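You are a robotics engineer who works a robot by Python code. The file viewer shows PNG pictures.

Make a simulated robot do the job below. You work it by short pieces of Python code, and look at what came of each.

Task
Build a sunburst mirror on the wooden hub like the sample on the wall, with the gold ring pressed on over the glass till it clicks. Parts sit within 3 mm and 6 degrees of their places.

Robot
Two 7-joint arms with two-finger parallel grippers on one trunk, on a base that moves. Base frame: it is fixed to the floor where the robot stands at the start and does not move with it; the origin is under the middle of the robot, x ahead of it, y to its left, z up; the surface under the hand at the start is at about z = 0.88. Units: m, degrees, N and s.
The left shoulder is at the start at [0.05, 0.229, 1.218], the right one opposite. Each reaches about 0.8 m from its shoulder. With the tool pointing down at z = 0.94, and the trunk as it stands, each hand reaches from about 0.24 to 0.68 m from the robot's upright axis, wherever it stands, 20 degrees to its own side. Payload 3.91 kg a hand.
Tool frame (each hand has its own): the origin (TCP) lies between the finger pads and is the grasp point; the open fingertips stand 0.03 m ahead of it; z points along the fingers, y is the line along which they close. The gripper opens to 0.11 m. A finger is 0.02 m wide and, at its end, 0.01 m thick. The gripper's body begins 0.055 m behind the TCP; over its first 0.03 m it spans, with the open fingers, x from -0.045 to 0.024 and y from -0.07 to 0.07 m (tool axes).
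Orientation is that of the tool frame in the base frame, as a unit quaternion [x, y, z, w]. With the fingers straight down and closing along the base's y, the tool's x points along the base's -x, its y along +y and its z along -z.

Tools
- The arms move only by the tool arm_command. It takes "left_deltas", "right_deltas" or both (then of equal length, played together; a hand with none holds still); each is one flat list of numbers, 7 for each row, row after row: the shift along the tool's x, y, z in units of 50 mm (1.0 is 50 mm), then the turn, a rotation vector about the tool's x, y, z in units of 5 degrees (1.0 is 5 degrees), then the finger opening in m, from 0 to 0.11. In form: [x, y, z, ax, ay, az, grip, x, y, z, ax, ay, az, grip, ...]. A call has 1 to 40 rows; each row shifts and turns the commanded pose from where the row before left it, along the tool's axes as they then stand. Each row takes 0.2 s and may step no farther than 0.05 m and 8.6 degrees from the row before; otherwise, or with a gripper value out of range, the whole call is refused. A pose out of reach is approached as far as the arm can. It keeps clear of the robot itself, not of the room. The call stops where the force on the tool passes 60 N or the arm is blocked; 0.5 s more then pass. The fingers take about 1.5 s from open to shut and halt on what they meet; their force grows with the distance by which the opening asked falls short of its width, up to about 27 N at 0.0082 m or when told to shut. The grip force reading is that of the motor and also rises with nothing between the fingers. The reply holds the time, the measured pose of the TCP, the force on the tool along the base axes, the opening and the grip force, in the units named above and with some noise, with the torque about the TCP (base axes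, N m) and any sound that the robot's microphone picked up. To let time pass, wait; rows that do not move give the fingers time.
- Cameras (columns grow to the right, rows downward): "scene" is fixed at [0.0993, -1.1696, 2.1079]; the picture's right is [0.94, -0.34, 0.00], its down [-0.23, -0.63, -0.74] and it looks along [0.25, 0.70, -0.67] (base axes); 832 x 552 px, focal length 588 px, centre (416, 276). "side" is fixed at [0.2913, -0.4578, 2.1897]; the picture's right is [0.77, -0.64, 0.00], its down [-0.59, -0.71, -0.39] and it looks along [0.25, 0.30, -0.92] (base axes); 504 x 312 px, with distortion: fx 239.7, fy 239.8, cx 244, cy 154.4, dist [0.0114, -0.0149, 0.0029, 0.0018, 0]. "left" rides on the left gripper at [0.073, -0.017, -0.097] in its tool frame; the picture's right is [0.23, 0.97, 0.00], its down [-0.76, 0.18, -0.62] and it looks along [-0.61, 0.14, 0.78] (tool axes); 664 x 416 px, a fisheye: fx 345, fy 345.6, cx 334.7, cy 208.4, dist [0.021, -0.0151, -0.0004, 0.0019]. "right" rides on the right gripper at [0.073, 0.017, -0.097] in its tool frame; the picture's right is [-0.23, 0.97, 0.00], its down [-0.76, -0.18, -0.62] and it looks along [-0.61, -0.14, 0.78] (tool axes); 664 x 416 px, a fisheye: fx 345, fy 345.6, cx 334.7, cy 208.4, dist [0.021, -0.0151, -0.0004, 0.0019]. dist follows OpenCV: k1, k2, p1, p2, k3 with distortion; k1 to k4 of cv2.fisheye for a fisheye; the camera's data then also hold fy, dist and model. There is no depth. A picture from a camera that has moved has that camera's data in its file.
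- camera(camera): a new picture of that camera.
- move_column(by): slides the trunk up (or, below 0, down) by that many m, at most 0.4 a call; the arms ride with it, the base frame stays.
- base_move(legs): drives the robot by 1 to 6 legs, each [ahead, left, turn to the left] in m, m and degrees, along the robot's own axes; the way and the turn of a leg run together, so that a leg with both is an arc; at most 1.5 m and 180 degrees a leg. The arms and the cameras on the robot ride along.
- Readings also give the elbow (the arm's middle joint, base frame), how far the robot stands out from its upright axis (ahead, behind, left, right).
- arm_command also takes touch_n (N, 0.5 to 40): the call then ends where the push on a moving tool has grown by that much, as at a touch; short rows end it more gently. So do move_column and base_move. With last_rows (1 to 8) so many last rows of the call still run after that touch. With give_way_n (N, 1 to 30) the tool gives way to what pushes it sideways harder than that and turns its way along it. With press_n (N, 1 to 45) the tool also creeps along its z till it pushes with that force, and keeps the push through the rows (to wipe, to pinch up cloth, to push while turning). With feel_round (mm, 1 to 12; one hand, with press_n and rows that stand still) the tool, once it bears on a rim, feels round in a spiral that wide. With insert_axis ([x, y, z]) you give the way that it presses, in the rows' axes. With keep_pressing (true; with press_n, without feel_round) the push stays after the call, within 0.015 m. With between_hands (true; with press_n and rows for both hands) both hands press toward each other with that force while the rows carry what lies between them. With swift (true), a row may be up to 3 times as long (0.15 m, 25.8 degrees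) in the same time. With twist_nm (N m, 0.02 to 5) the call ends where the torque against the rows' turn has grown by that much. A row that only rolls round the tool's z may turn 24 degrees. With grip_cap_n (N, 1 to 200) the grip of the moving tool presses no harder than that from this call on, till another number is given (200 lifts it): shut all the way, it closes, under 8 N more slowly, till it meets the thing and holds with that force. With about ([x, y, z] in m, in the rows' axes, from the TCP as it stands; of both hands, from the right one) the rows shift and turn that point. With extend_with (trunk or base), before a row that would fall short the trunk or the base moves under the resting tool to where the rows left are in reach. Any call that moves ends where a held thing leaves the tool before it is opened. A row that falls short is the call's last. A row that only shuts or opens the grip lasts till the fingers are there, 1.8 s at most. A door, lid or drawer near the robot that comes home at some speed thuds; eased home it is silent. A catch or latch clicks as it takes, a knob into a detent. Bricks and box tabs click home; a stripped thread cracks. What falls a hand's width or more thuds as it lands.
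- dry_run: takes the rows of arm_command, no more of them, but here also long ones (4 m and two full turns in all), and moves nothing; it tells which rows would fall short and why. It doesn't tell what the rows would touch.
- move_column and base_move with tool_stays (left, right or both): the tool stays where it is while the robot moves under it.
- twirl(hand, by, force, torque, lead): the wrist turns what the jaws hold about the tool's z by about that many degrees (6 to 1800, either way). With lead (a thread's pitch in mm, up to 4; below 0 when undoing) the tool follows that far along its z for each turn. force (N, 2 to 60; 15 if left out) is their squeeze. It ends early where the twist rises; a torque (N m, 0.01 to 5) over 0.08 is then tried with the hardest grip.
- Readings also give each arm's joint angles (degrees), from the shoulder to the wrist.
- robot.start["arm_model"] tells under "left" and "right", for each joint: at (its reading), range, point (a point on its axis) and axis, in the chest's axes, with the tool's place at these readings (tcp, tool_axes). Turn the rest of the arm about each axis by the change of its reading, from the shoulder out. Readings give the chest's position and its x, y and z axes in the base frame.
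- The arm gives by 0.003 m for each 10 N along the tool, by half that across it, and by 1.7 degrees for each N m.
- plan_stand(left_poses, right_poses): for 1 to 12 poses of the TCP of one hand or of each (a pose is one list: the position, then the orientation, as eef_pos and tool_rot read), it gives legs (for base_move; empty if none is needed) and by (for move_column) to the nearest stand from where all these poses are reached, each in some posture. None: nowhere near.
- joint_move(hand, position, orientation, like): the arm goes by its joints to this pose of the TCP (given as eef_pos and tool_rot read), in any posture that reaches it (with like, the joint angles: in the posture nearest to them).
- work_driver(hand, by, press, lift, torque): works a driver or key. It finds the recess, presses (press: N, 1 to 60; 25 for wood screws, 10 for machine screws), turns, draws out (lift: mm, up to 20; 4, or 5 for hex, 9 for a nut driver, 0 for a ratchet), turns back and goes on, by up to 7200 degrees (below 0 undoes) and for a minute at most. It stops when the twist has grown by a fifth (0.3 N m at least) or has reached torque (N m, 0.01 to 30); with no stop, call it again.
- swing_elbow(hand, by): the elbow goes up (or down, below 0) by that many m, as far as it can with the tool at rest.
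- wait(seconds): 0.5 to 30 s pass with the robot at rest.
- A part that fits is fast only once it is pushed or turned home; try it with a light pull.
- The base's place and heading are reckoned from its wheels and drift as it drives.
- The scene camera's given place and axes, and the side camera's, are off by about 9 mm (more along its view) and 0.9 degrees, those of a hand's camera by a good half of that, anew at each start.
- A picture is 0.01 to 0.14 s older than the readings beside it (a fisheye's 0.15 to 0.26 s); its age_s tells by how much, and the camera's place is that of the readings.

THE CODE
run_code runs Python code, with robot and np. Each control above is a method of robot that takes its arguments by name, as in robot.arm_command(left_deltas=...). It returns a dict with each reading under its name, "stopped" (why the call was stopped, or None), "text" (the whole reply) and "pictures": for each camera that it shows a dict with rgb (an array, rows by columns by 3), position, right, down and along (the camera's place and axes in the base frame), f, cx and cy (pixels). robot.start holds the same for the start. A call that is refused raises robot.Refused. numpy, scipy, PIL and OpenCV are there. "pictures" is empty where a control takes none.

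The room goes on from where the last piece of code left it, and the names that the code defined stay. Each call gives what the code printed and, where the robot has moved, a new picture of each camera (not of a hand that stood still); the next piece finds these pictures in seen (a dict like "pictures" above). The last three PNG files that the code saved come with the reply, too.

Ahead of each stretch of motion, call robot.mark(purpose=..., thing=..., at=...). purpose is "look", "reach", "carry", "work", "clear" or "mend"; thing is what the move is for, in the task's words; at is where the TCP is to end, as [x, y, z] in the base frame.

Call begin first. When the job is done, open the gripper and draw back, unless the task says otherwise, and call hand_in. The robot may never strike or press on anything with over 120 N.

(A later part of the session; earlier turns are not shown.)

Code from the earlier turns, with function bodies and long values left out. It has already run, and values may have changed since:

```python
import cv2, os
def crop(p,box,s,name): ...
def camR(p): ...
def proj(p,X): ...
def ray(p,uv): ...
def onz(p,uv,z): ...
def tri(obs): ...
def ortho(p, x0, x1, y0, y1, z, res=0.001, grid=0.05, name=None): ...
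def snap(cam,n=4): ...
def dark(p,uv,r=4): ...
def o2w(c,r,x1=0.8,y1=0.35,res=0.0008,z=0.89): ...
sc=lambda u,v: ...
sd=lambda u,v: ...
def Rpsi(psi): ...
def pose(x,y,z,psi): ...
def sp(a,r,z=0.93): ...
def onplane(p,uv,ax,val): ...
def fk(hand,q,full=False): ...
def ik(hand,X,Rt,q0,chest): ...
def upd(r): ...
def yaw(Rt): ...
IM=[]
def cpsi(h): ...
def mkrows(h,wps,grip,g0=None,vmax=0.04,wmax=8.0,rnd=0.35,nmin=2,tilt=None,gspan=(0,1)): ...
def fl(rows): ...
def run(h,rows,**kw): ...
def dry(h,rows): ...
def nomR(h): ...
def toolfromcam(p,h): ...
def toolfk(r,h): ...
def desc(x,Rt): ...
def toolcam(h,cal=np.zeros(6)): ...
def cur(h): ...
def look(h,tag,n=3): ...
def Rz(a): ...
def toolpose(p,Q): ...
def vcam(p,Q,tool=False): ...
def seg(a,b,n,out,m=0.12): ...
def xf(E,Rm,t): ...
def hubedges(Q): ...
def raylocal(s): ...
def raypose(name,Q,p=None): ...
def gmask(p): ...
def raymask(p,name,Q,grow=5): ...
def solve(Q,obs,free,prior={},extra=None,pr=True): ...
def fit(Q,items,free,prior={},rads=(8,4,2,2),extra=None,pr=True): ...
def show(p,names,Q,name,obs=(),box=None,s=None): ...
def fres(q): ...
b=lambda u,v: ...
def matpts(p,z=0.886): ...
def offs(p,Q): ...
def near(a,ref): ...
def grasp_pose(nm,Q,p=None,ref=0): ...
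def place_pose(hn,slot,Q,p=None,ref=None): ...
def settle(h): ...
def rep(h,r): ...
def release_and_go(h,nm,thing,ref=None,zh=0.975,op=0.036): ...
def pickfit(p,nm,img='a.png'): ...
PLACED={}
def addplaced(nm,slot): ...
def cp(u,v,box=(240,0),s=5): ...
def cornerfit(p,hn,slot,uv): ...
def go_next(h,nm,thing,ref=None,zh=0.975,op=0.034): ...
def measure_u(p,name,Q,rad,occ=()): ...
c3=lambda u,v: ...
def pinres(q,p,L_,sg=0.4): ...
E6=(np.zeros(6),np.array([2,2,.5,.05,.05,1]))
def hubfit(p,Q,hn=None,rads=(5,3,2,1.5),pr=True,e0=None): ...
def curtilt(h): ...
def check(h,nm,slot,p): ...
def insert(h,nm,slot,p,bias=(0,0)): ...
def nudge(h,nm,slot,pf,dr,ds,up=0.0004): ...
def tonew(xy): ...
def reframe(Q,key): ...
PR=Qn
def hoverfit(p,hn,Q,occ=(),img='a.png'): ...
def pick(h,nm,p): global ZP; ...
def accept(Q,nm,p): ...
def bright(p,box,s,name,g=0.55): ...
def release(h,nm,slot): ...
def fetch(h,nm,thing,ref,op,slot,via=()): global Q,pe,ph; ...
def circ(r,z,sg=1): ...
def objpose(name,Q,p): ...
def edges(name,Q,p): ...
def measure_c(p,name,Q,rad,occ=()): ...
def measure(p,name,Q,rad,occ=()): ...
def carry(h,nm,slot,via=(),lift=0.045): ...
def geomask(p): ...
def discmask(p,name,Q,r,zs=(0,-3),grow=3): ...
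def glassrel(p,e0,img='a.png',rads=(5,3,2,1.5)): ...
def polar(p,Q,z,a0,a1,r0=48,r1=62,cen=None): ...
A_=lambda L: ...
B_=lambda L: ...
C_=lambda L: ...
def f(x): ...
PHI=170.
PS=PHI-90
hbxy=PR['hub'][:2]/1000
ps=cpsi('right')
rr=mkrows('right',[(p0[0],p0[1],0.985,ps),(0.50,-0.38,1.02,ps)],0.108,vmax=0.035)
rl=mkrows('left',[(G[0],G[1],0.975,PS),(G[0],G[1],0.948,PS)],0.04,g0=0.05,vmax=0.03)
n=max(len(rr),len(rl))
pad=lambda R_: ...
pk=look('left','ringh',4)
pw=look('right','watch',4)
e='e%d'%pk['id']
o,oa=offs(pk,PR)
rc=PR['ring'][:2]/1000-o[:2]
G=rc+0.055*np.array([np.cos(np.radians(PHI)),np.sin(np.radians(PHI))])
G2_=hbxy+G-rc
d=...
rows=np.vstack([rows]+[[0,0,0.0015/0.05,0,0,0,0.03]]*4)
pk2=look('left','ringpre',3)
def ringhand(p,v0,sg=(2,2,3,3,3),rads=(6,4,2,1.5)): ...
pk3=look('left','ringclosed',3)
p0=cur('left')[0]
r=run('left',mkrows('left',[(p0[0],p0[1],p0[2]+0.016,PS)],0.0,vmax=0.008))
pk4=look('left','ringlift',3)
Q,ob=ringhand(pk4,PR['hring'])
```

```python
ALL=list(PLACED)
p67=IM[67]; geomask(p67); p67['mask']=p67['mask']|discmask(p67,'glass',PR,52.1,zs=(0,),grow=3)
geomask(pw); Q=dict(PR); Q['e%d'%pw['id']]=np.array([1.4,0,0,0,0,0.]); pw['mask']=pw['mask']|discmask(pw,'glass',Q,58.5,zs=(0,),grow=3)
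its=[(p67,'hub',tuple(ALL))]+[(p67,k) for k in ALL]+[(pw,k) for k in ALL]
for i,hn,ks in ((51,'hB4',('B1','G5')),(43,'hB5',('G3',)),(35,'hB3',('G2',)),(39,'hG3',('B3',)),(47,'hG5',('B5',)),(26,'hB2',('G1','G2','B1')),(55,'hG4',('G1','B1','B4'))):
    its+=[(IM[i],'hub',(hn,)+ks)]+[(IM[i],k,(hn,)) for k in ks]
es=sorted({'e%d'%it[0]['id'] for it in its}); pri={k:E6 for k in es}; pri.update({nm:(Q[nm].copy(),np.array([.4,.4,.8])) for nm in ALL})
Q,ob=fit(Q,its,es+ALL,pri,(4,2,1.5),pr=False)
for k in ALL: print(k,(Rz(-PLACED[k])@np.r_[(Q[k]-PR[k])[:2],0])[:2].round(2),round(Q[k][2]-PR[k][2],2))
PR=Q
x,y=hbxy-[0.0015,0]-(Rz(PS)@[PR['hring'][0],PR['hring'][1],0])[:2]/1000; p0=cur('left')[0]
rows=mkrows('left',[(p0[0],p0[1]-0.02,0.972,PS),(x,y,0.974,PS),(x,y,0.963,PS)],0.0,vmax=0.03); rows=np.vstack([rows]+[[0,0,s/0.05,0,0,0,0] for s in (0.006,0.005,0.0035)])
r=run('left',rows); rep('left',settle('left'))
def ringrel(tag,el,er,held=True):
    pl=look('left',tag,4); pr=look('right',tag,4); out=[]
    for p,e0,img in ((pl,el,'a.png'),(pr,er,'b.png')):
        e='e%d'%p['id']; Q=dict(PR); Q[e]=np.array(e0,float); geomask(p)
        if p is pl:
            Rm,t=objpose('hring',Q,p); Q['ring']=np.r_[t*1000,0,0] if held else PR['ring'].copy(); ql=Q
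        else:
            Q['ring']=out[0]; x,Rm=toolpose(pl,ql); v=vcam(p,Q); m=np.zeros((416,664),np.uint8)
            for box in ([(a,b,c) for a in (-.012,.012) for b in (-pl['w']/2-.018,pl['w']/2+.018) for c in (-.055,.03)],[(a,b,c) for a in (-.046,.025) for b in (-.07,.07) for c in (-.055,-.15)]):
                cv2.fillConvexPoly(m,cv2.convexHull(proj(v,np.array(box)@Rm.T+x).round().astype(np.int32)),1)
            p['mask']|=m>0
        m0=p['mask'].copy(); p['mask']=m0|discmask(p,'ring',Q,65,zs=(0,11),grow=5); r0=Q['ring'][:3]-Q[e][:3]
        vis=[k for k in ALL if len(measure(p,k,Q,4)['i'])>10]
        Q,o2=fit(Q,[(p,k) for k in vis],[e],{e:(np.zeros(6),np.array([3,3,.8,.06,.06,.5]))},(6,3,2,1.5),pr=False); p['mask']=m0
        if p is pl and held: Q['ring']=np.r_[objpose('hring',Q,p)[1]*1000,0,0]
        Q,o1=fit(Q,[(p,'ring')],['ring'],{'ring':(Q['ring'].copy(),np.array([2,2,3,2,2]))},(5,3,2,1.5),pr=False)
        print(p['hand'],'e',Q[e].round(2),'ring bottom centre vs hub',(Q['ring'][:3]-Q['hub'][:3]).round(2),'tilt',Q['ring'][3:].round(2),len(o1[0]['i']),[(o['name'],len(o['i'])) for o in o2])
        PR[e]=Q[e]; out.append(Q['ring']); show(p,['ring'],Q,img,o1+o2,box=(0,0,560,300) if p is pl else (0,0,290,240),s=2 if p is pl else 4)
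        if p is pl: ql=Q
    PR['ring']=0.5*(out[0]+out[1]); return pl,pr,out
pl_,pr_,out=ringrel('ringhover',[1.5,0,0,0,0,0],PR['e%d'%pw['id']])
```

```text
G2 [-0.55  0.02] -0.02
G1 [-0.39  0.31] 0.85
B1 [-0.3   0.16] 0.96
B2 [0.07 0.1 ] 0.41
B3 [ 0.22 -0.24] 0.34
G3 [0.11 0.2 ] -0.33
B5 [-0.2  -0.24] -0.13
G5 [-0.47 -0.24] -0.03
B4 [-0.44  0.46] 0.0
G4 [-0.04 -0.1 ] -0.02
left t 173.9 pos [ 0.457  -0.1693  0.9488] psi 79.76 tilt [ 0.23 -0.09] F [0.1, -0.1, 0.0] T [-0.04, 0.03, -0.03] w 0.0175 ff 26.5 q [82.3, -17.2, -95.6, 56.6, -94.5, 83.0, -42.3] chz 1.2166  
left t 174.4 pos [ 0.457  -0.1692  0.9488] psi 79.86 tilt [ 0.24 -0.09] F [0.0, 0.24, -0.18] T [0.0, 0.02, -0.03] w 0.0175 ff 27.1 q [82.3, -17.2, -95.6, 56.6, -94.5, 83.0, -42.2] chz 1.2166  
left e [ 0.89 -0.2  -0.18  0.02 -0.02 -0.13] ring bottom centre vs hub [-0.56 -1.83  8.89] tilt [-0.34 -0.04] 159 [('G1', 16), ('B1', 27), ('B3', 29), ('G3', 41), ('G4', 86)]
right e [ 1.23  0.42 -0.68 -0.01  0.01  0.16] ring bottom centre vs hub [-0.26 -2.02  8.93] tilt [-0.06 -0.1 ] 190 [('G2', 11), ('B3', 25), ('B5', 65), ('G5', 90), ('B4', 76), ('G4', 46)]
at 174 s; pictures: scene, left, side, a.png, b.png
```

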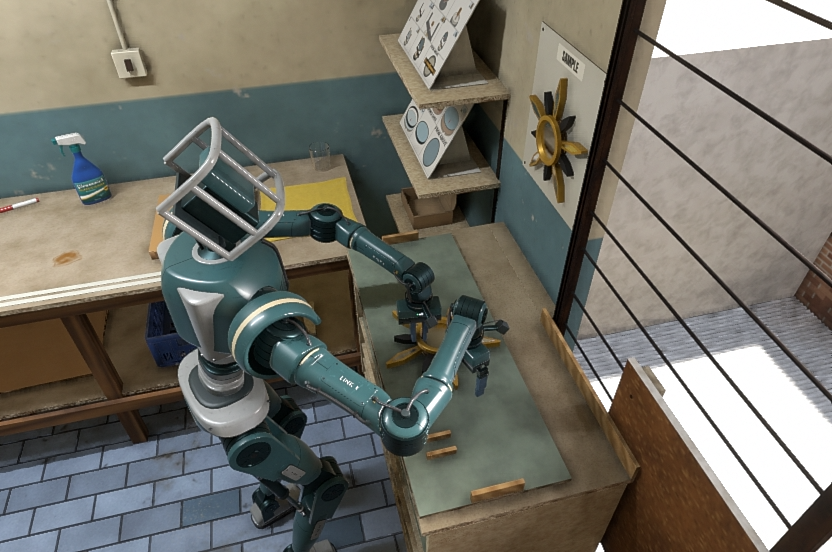

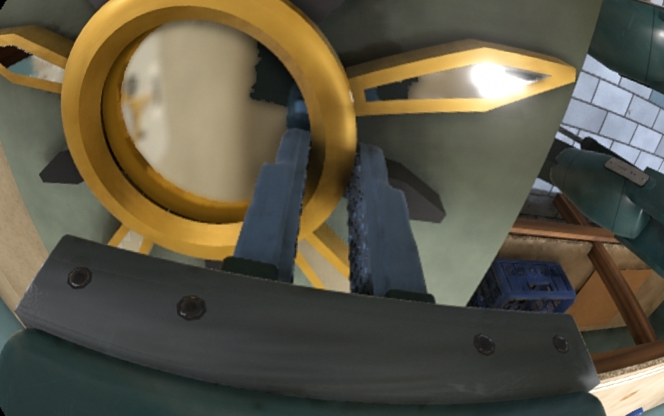

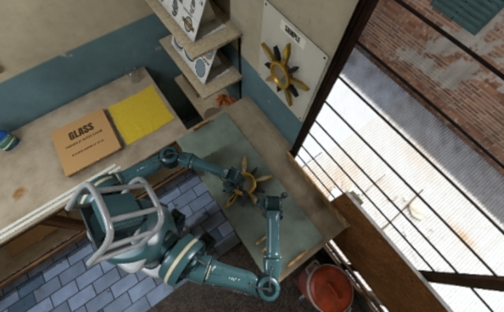

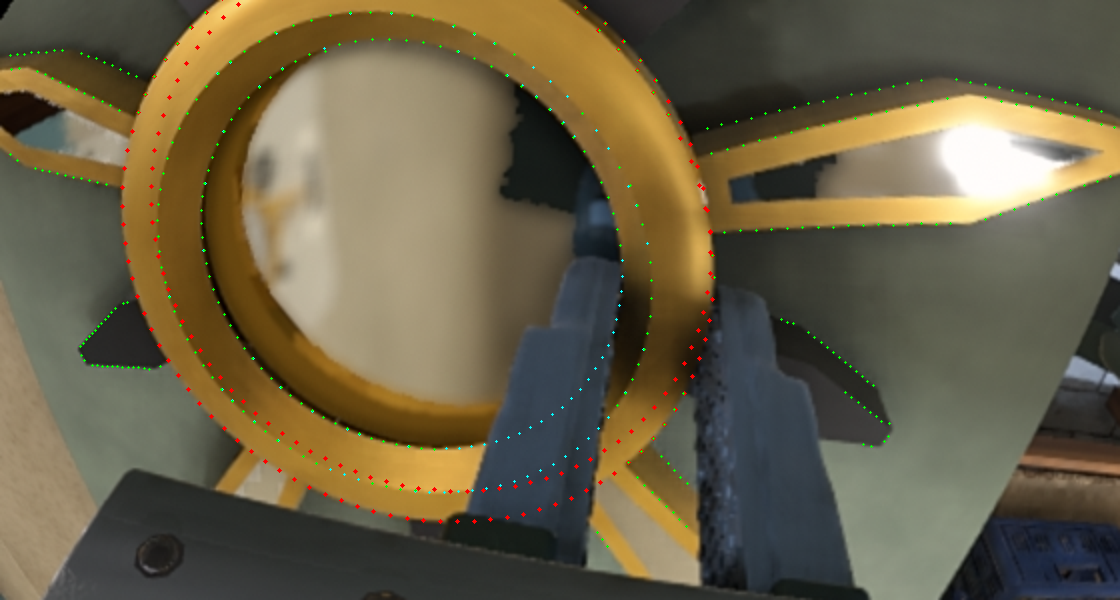

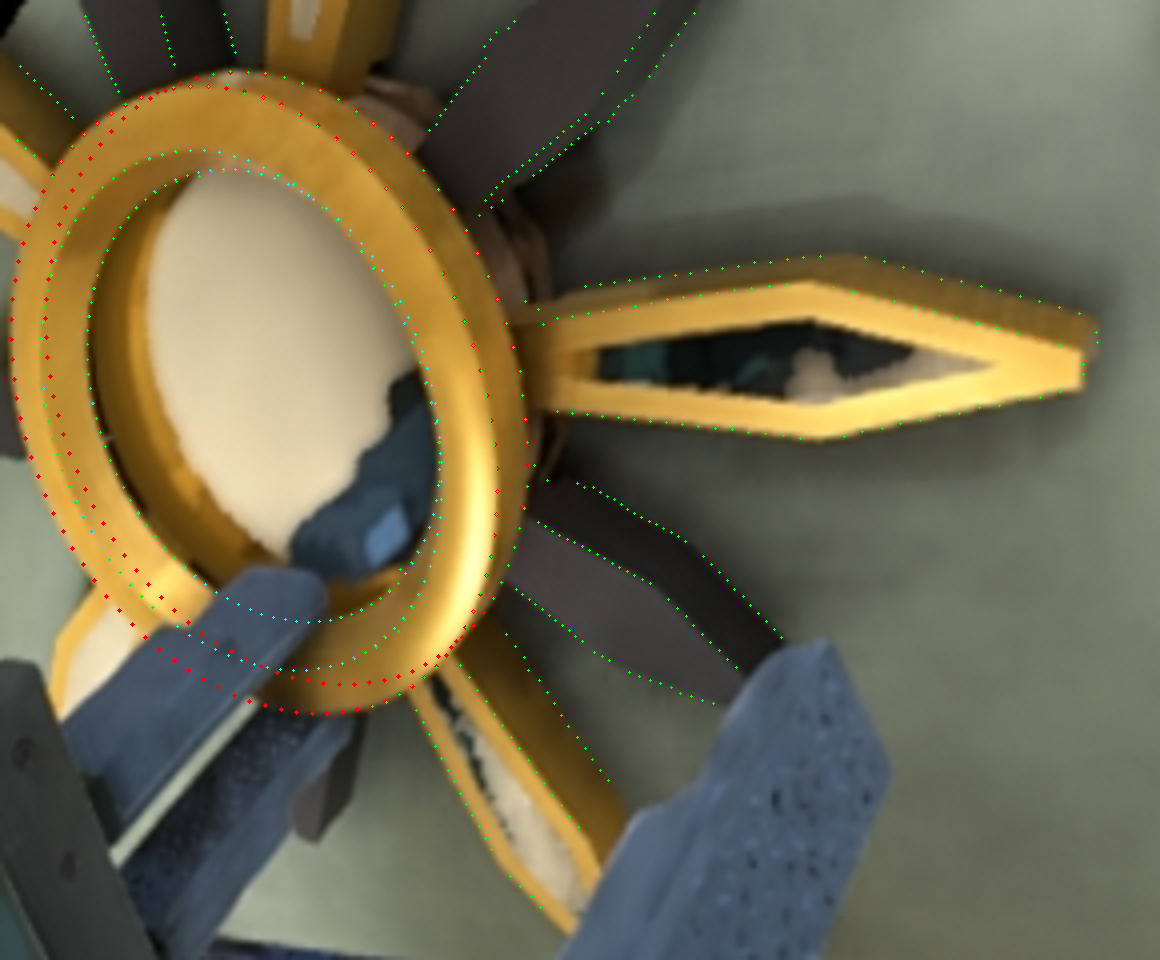

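```python
Ri=cur('left')[1].inv(); mv=lambda d,g=0.0:[*(Ri.apply(np.array(d)/1000)/0.05),0,0,0,g]
rows=[mv([0.2,1.0,-1.2]),mv([0.2,0.9,-1.2]),mv([0,0,-1.2]),mv([0,0,-1.0]),mv([0,0,-1.0]),mv([0,0,-1.0]),mv([0,0,-1.0])]
r=run('left',rows,touch_n=2.0); rep('left',settle('left'))
pl_,pr_,out=ringrel('ringtouch',PR['e%d'%pl_['id']],PR['e%d'%pr_['id']])
```

```text
left t 176.4 pos [ 0.4578 -0.1668  0.9433] psi 79.78 tilt [ 0.25 -0.18] F [-0.9, 0.0, -0.3] T [0.01, -0.01, -0.02] w 0.0175 ff 27.1 q [81.8, -16.9, -96.0, 56.5, -94.7, 82.4, -42.6] chz 1.2165 STOP stopped in row 7 (left hand): the force on the tool changed by as much as was asked; the commanded pose now lies on the row's line, as far along as the tool got
   extra {'stopped in row 7 (left hand)': "the force on the tool changed by as much as was asked; the commanded pose now lies on the row's line, as far along as the tool got"}
left t 177.0 pos [ 0.4578 -0.1667  0.9433] psi 79.78 tilt [ 0.25 -0.18] F [-0.27, -0.27, 0.23] T [0.03, 0.04, -0.02] w 0.0175 ff 26.7 q [81.8, -16.9, -96.0, 56.5, -94.7, 82.4, -42.6] chz 1.2166  
left e [ 0.92 -0.14 -0.3   0.04  0.   -0.08] ring bottom centre vs hub [0.26 0.67 3.3 ] tilt [-0.31 -0.08] 159 [('G1', 16), ('B1', 31), ('B3', 35), ('G3', 41), ('G4', 86)]
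right e [ 1.34  0.3  -0.68  0.    0.03  0.19] ring bottom centre vs hub [0.41 0.5  3.21] tilt [-0.02 -0.03] 186 [('G2', 12), ('B3', 23), ('B5', 64), ('G5', 90), ('B4', 73), ('G4', 48)]
at 177 s; pictures: scene, left, side, a.png, b.png
```

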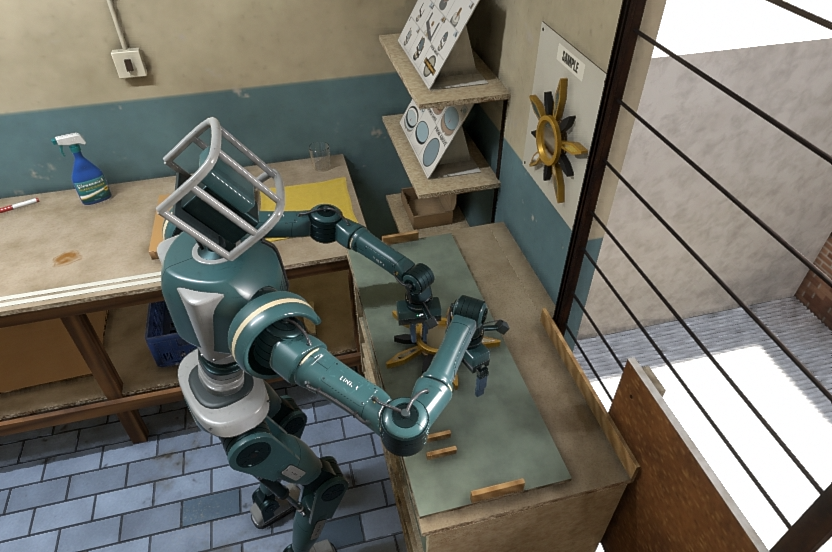

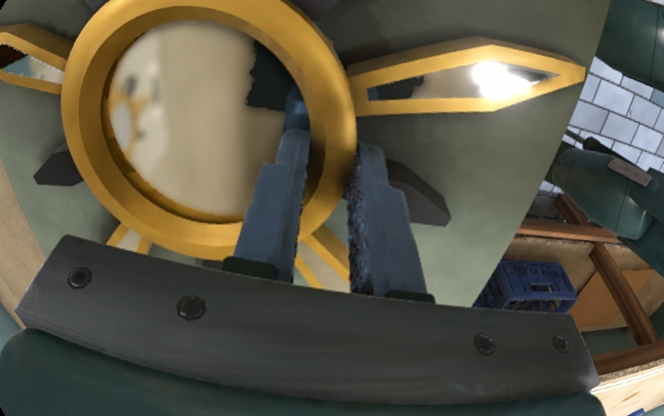

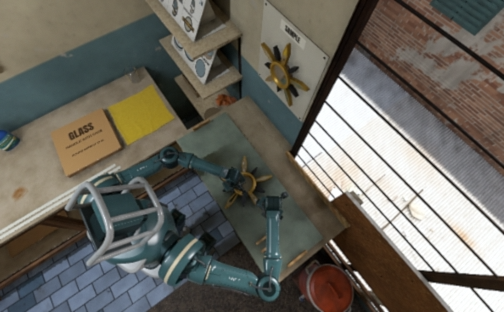

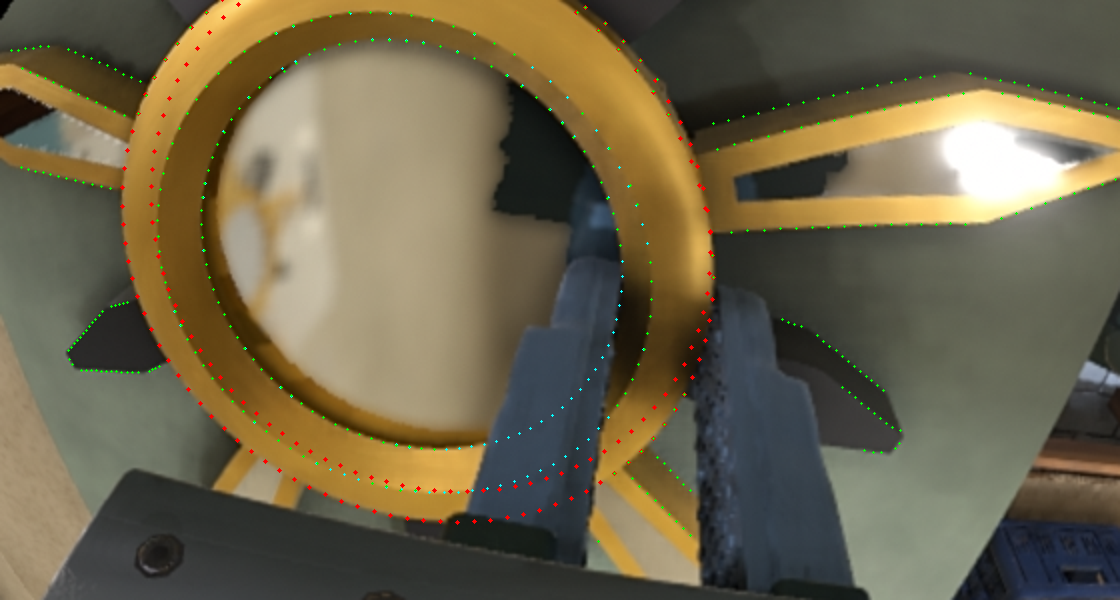

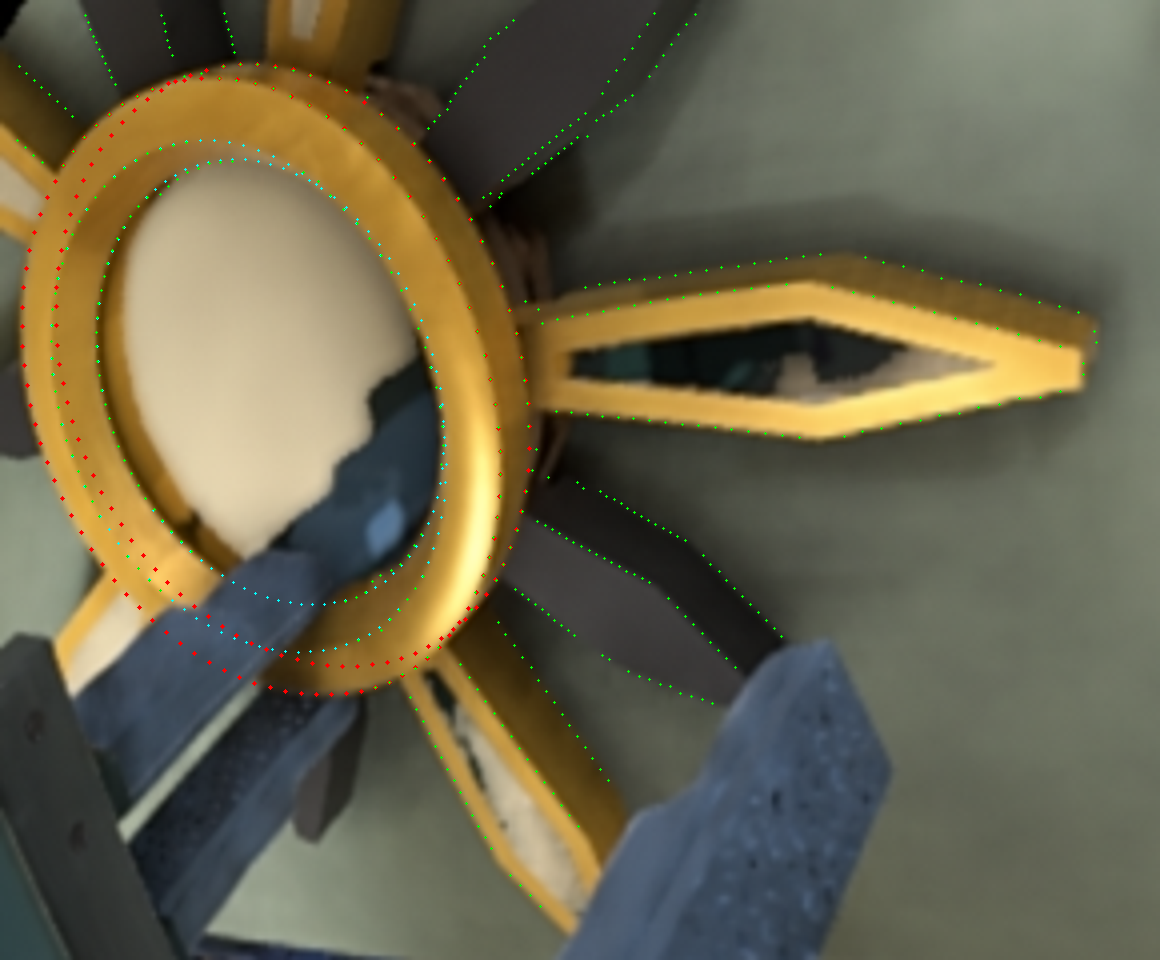

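```python
Ri=cur('left')[1].inv()
r=run('left',[mv([-0.25,-0.5,0.25]),[0]*7,[0]*7])
pl_,pr_,out=ringrel('ringtouch',PR['e%d'%pl_['id']],PR['e%d'%pr_['id']])
```

```text
left t 177.6 pos [ 0.4578 -0.1667  0.9433] psi 79.78 tilt [ 0.25 -0.18] F [-0.11, -0.22, 0.42] T [-0.01, 0.0, -0.04] w 0.0175 ff 26.6 q [81.8, -16.9, -96.0, 56.5, -94.7, 82.4, -42.6] chz 1.2166  
left e [ 0.9  -0.15 -0.28  0.04  0.   -0.08] ring bottom centre vs hub [0.24 0.66 3.3 ] tilt [-0.31 -0.07] 159 [('G1', 16), ('B1', 30), ('B3', 35), ('G3', 41), ('G4', 86)]
right e [ 1.34  0.35 -0.73  0.    0.04  0.19] ring bottom centre vs hub [0.38 0.52 3.18] tilt [ 0.01 -0.04] 185 [('G2', 12), ('B3', 23), ('B5', 64), ('G5', 90), ('B4', 74), ('G4', 48)]
at 178 s; pictures: scene, side, a.png, b.png
```

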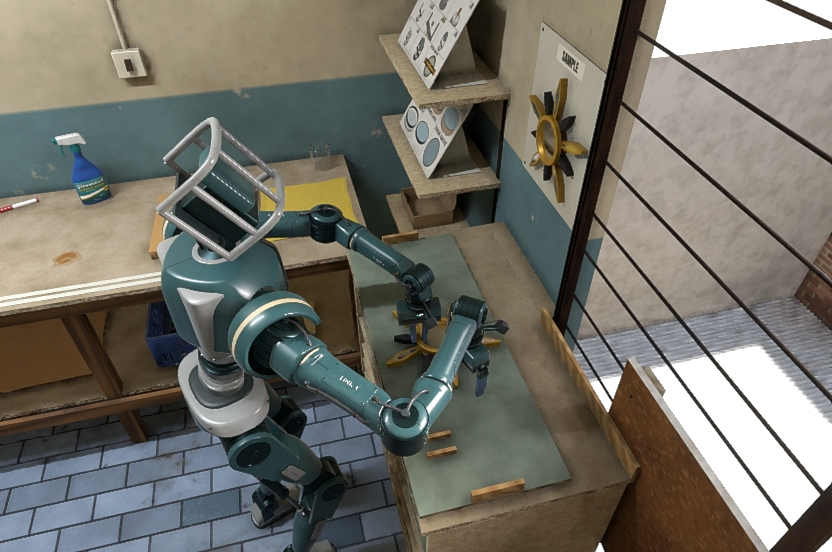

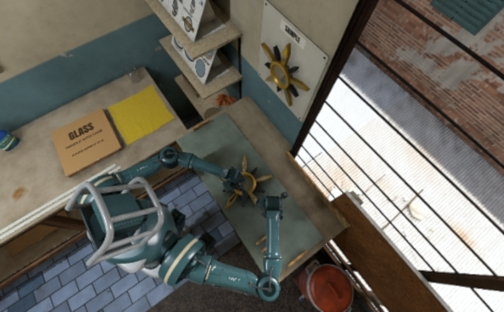

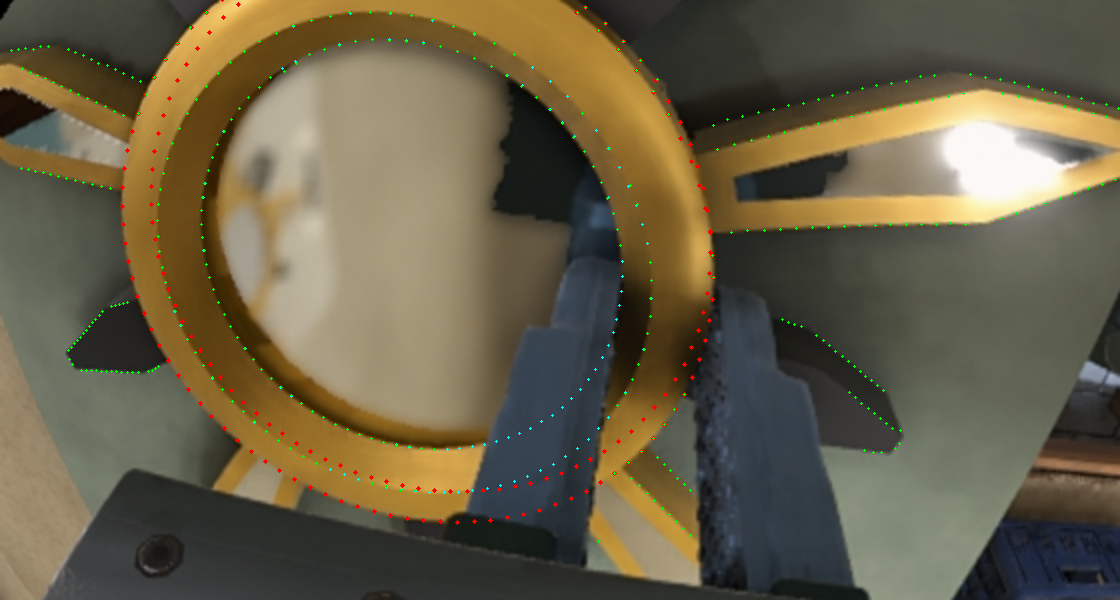

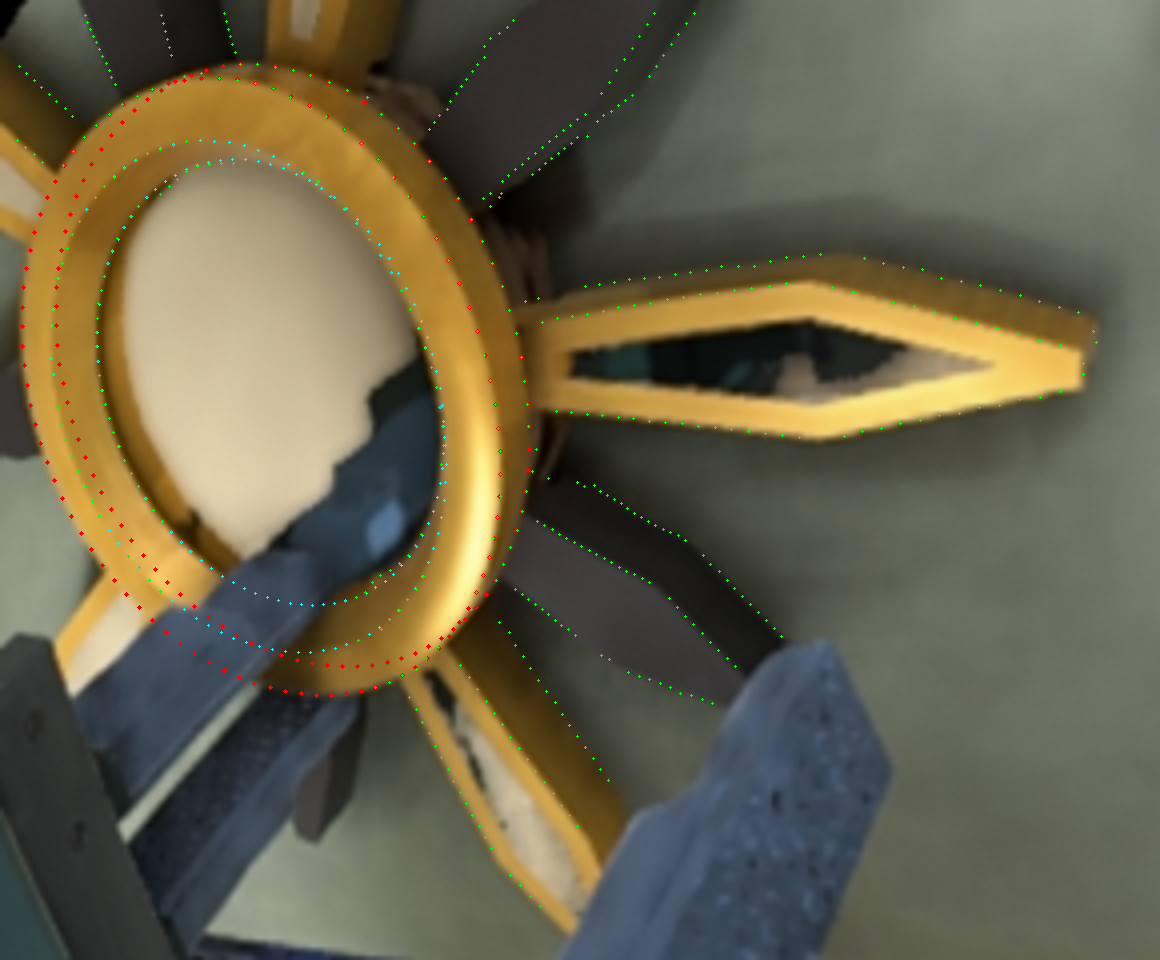

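```python
r=run('left',[mv([-0.1,-0.2,0.7]),[0]*7,[0]*7])
pl_,pr_,out=ringrel('ringtouch',PR['e%d'%pl_['id']],PR['e%d'%pr_['id']])
```

```text
left t 178.3 pos [ 0.4578 -0.1666  0.9441] psi 79.78 tilt [ 0.28 -0.09] F [-0.39, -0.01, -0.32] T [0.03, 0.01, -0.02] w 0.0175 ff 27.2 q [81.9, -16.9, -96.0, 56.6, -94.7, 82.5, -42.5] chz 1.2166  
left e [ 0.84 -0.29 -0.27  0.03  0.01 -0.07] ring bottom centre vs hub [0.15 0.64 4.02] tilt [-0.34  0.03] 158 [('G1', 17), ('B1', 31), ('B3', 35), ('G3', 40), ('G4', 86)]
right e [ 1.24  0.35 -0.75  0.    0.04  0.18] ring bottom centre vs hub [0.33 0.49 3.93] tilt [-0.03 -0.04] 186 [('G2', 12), ('B3', 23), ('B5', 63), ('G5', 90), ('B4', 75), ('G4', 48)]
at 178 s; pictures: scene, side, a.png, b.png
```

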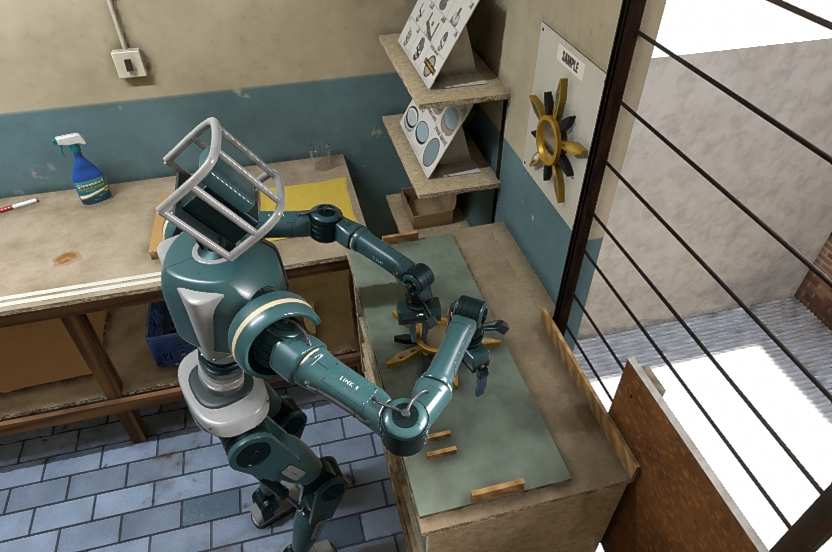

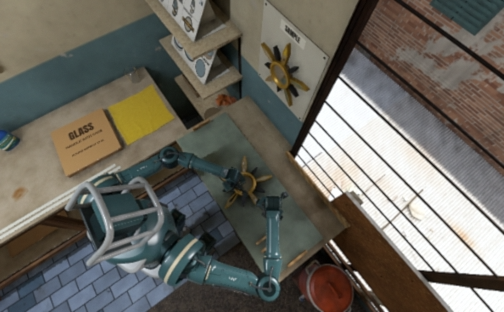

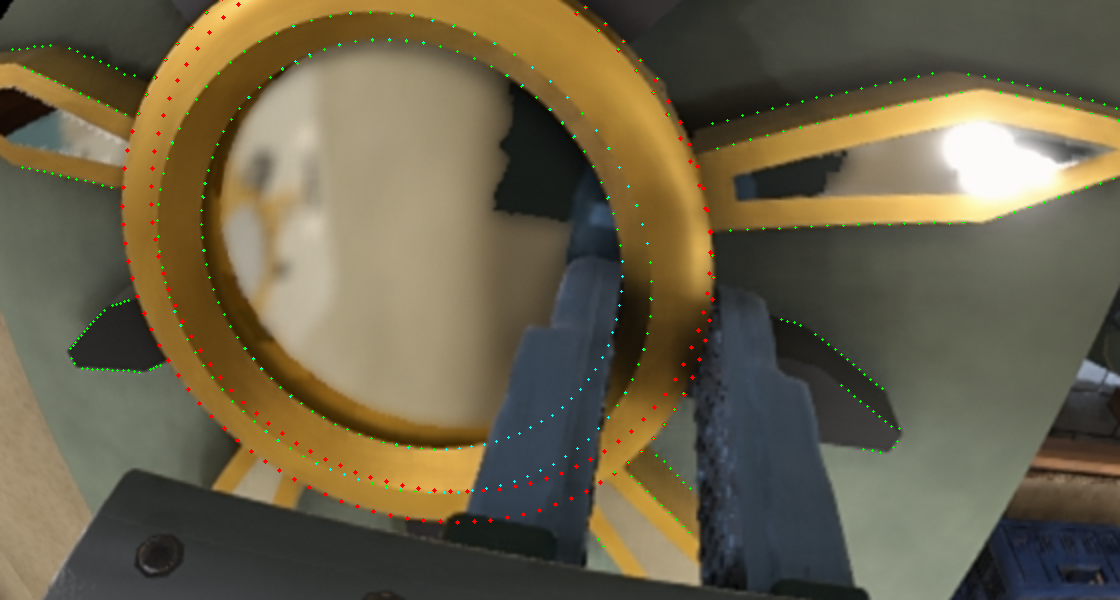

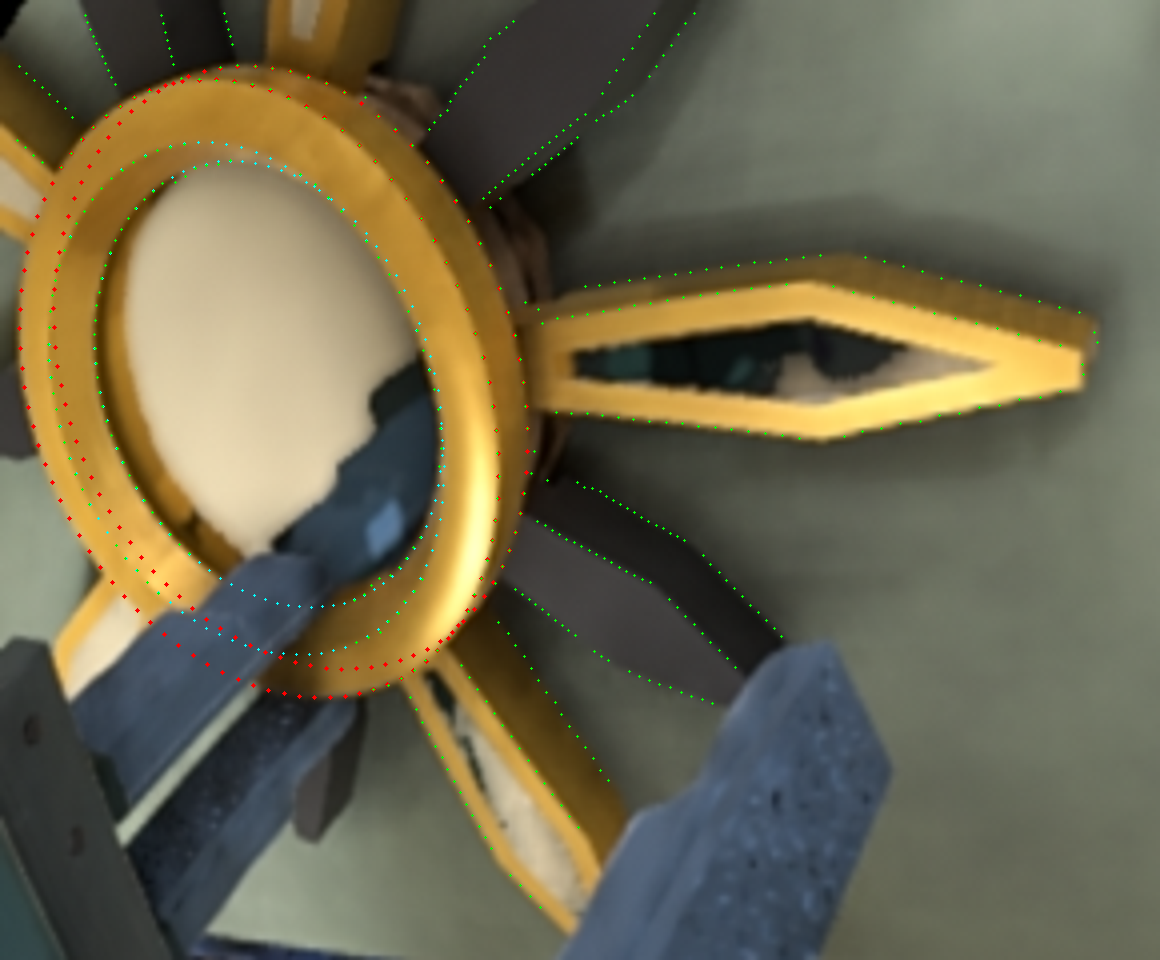

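```python
r=run('left',[mv([-0.1,-0.4,0]),mv([0,0,-0.7]),[0]*7,[0]*7])
pl_,pr_,out=ringrel('ringtouch',PR['e%d'%pl_['id']],PR['e%d'%pr_['id']])
```

```text
left t 179.2 pos [ 0.4575 -0.1677  0.9435] psi 79.77 tilt [ 0.29 -0.06] F [0.26, -0.03, -0.11] T [0.01, 0.03, -0.01] w 0.0175 ff 27.1 q [81.8, -17.1, -96.0, 56.4, -94.8, 82.5, -42.5] chz 1.2166  
left e [ 0.87  0.05 -0.37  0.02  0.01 -0.02] ring bottom centre vs hub [-0.06 -0.01  3.35] tilt [-0.36  0.05] 161 [('G1', 16), ('B1', 29), ('B3', 36), ('G3', 40), ('G4', 86)]
right e [ 1.33  0.37 -0.69 -0.    0.03  0.19] ring bottom centre vs hub [ 0.18 -0.21  3.2 ] tilt [-0.   -0.03] 186 [('G2', 12), ('B3', 24), ('B5', 62), ('G5', 89), ('B4', 73), ('G4', 48)]
at 179 s; pictures: scene, side, a.png, b.png
```

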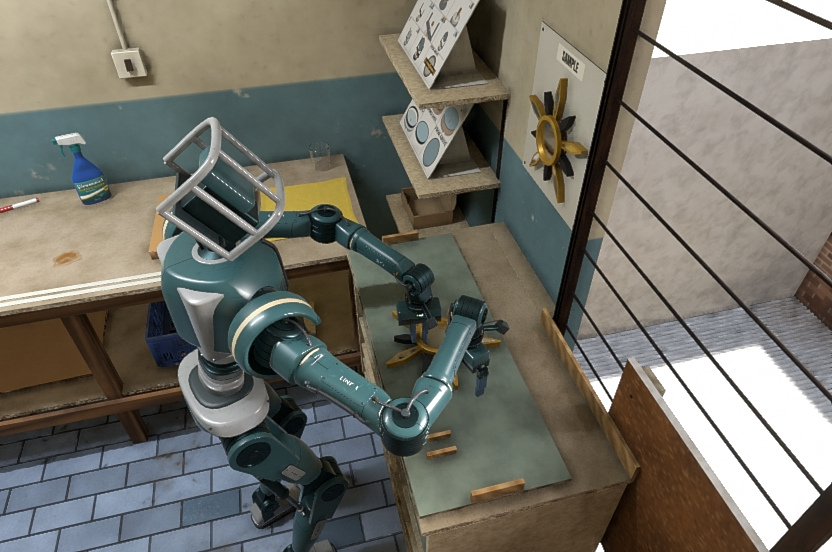

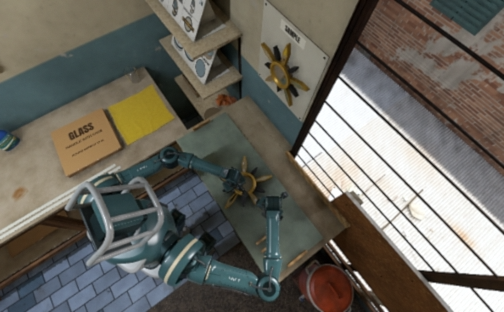

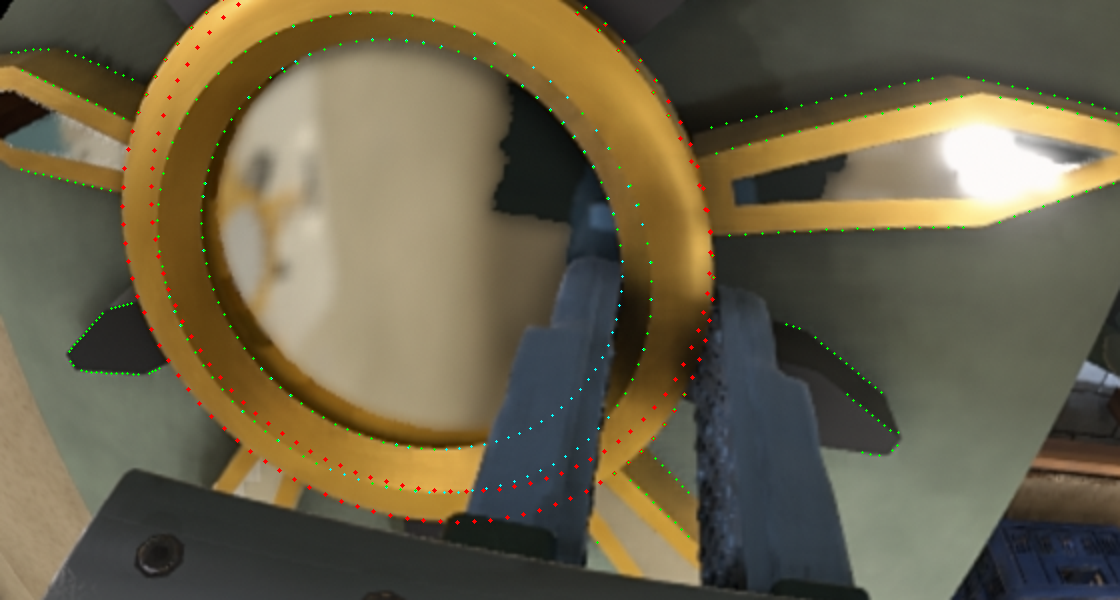

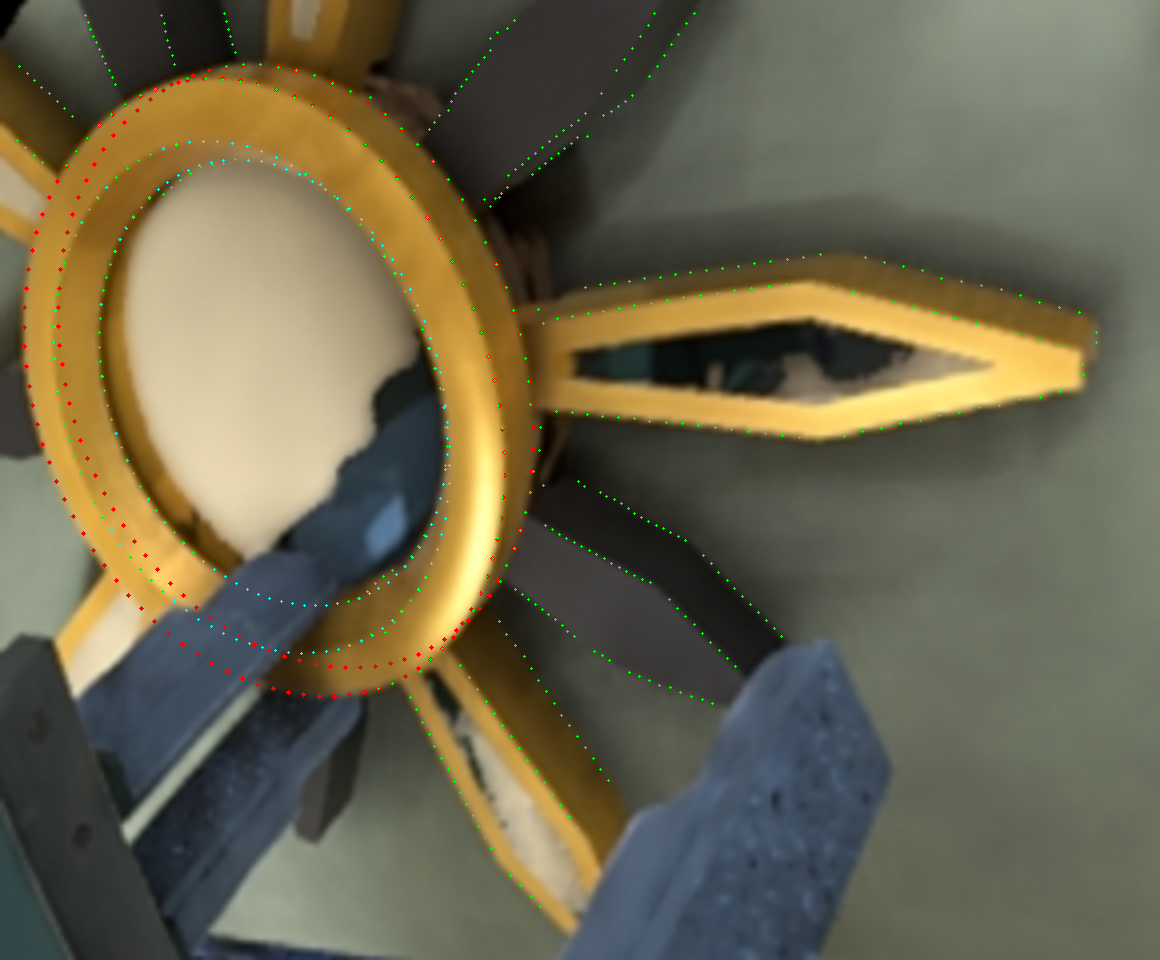

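```python
p0=cur('left')[0]; robot.mark(purpose='clear',thing='gold ring',at=[0.42,0.12,1.06])
r=run('left',[[0,0,0,0,0,0,0.03]]); print(r['text'][-300:])
pl_,pr_,out=ringrel('ringrel',PR['e%d'%pl_['id']],PR['e%d'%pr_['id']],held=False)
```

```text
left t 179.8 pos [ 0.4574 -0.1673  0.9431] psi 79.85 tilt [0.29 0.04] F [0.08, 0.25, 0.04] T [0.02, 0.02, 0.01] w 0.0295 ff 0.0 q [81.8, -17.1, -96.1, 56.4, -94.8, 82.5, -42.4] chz 1.2166  
ow a turn about the tool's z of: [130.0, -210.0]
trunk travel left (down, up): [-0.437, 0.066]
robot x, y, heading: [-0.009, -0.1386, 16.6]
stands out: [0.517, 0.295, 0.295, 0.585]
chest position: [-0.0087, -0.1365, 1.2166]
chest axes: [[0.9588, 0.2839, 0.0], [-0.2839, 0.9588, 0.0], [0.0, 0.0, 1.0]]
left e [ 0.95 -0.38 -0.07  0.01  0.   -0.11] ring bottom centre vs hub [-0.24  0.07  1.71] tilt [-0.2   0.13] 174 [('G1', 30), ('B1', 19), ('B3', 35), ('G3', 40), ('G4', 86)]
right e [ 1.32  0.37 -0.75  0.    0.04  0.19] ring bottom centre vs hub [-0.02 -0.07  1.61] tilt [0.19 0.03] 181 [('G2', 14), ('B3', 25), ('B5', 63), ('G5', 89), ('B4', 71), ('G4', 48)]
at 180 s; pictures: scene, left, side, a.png, b.png
```

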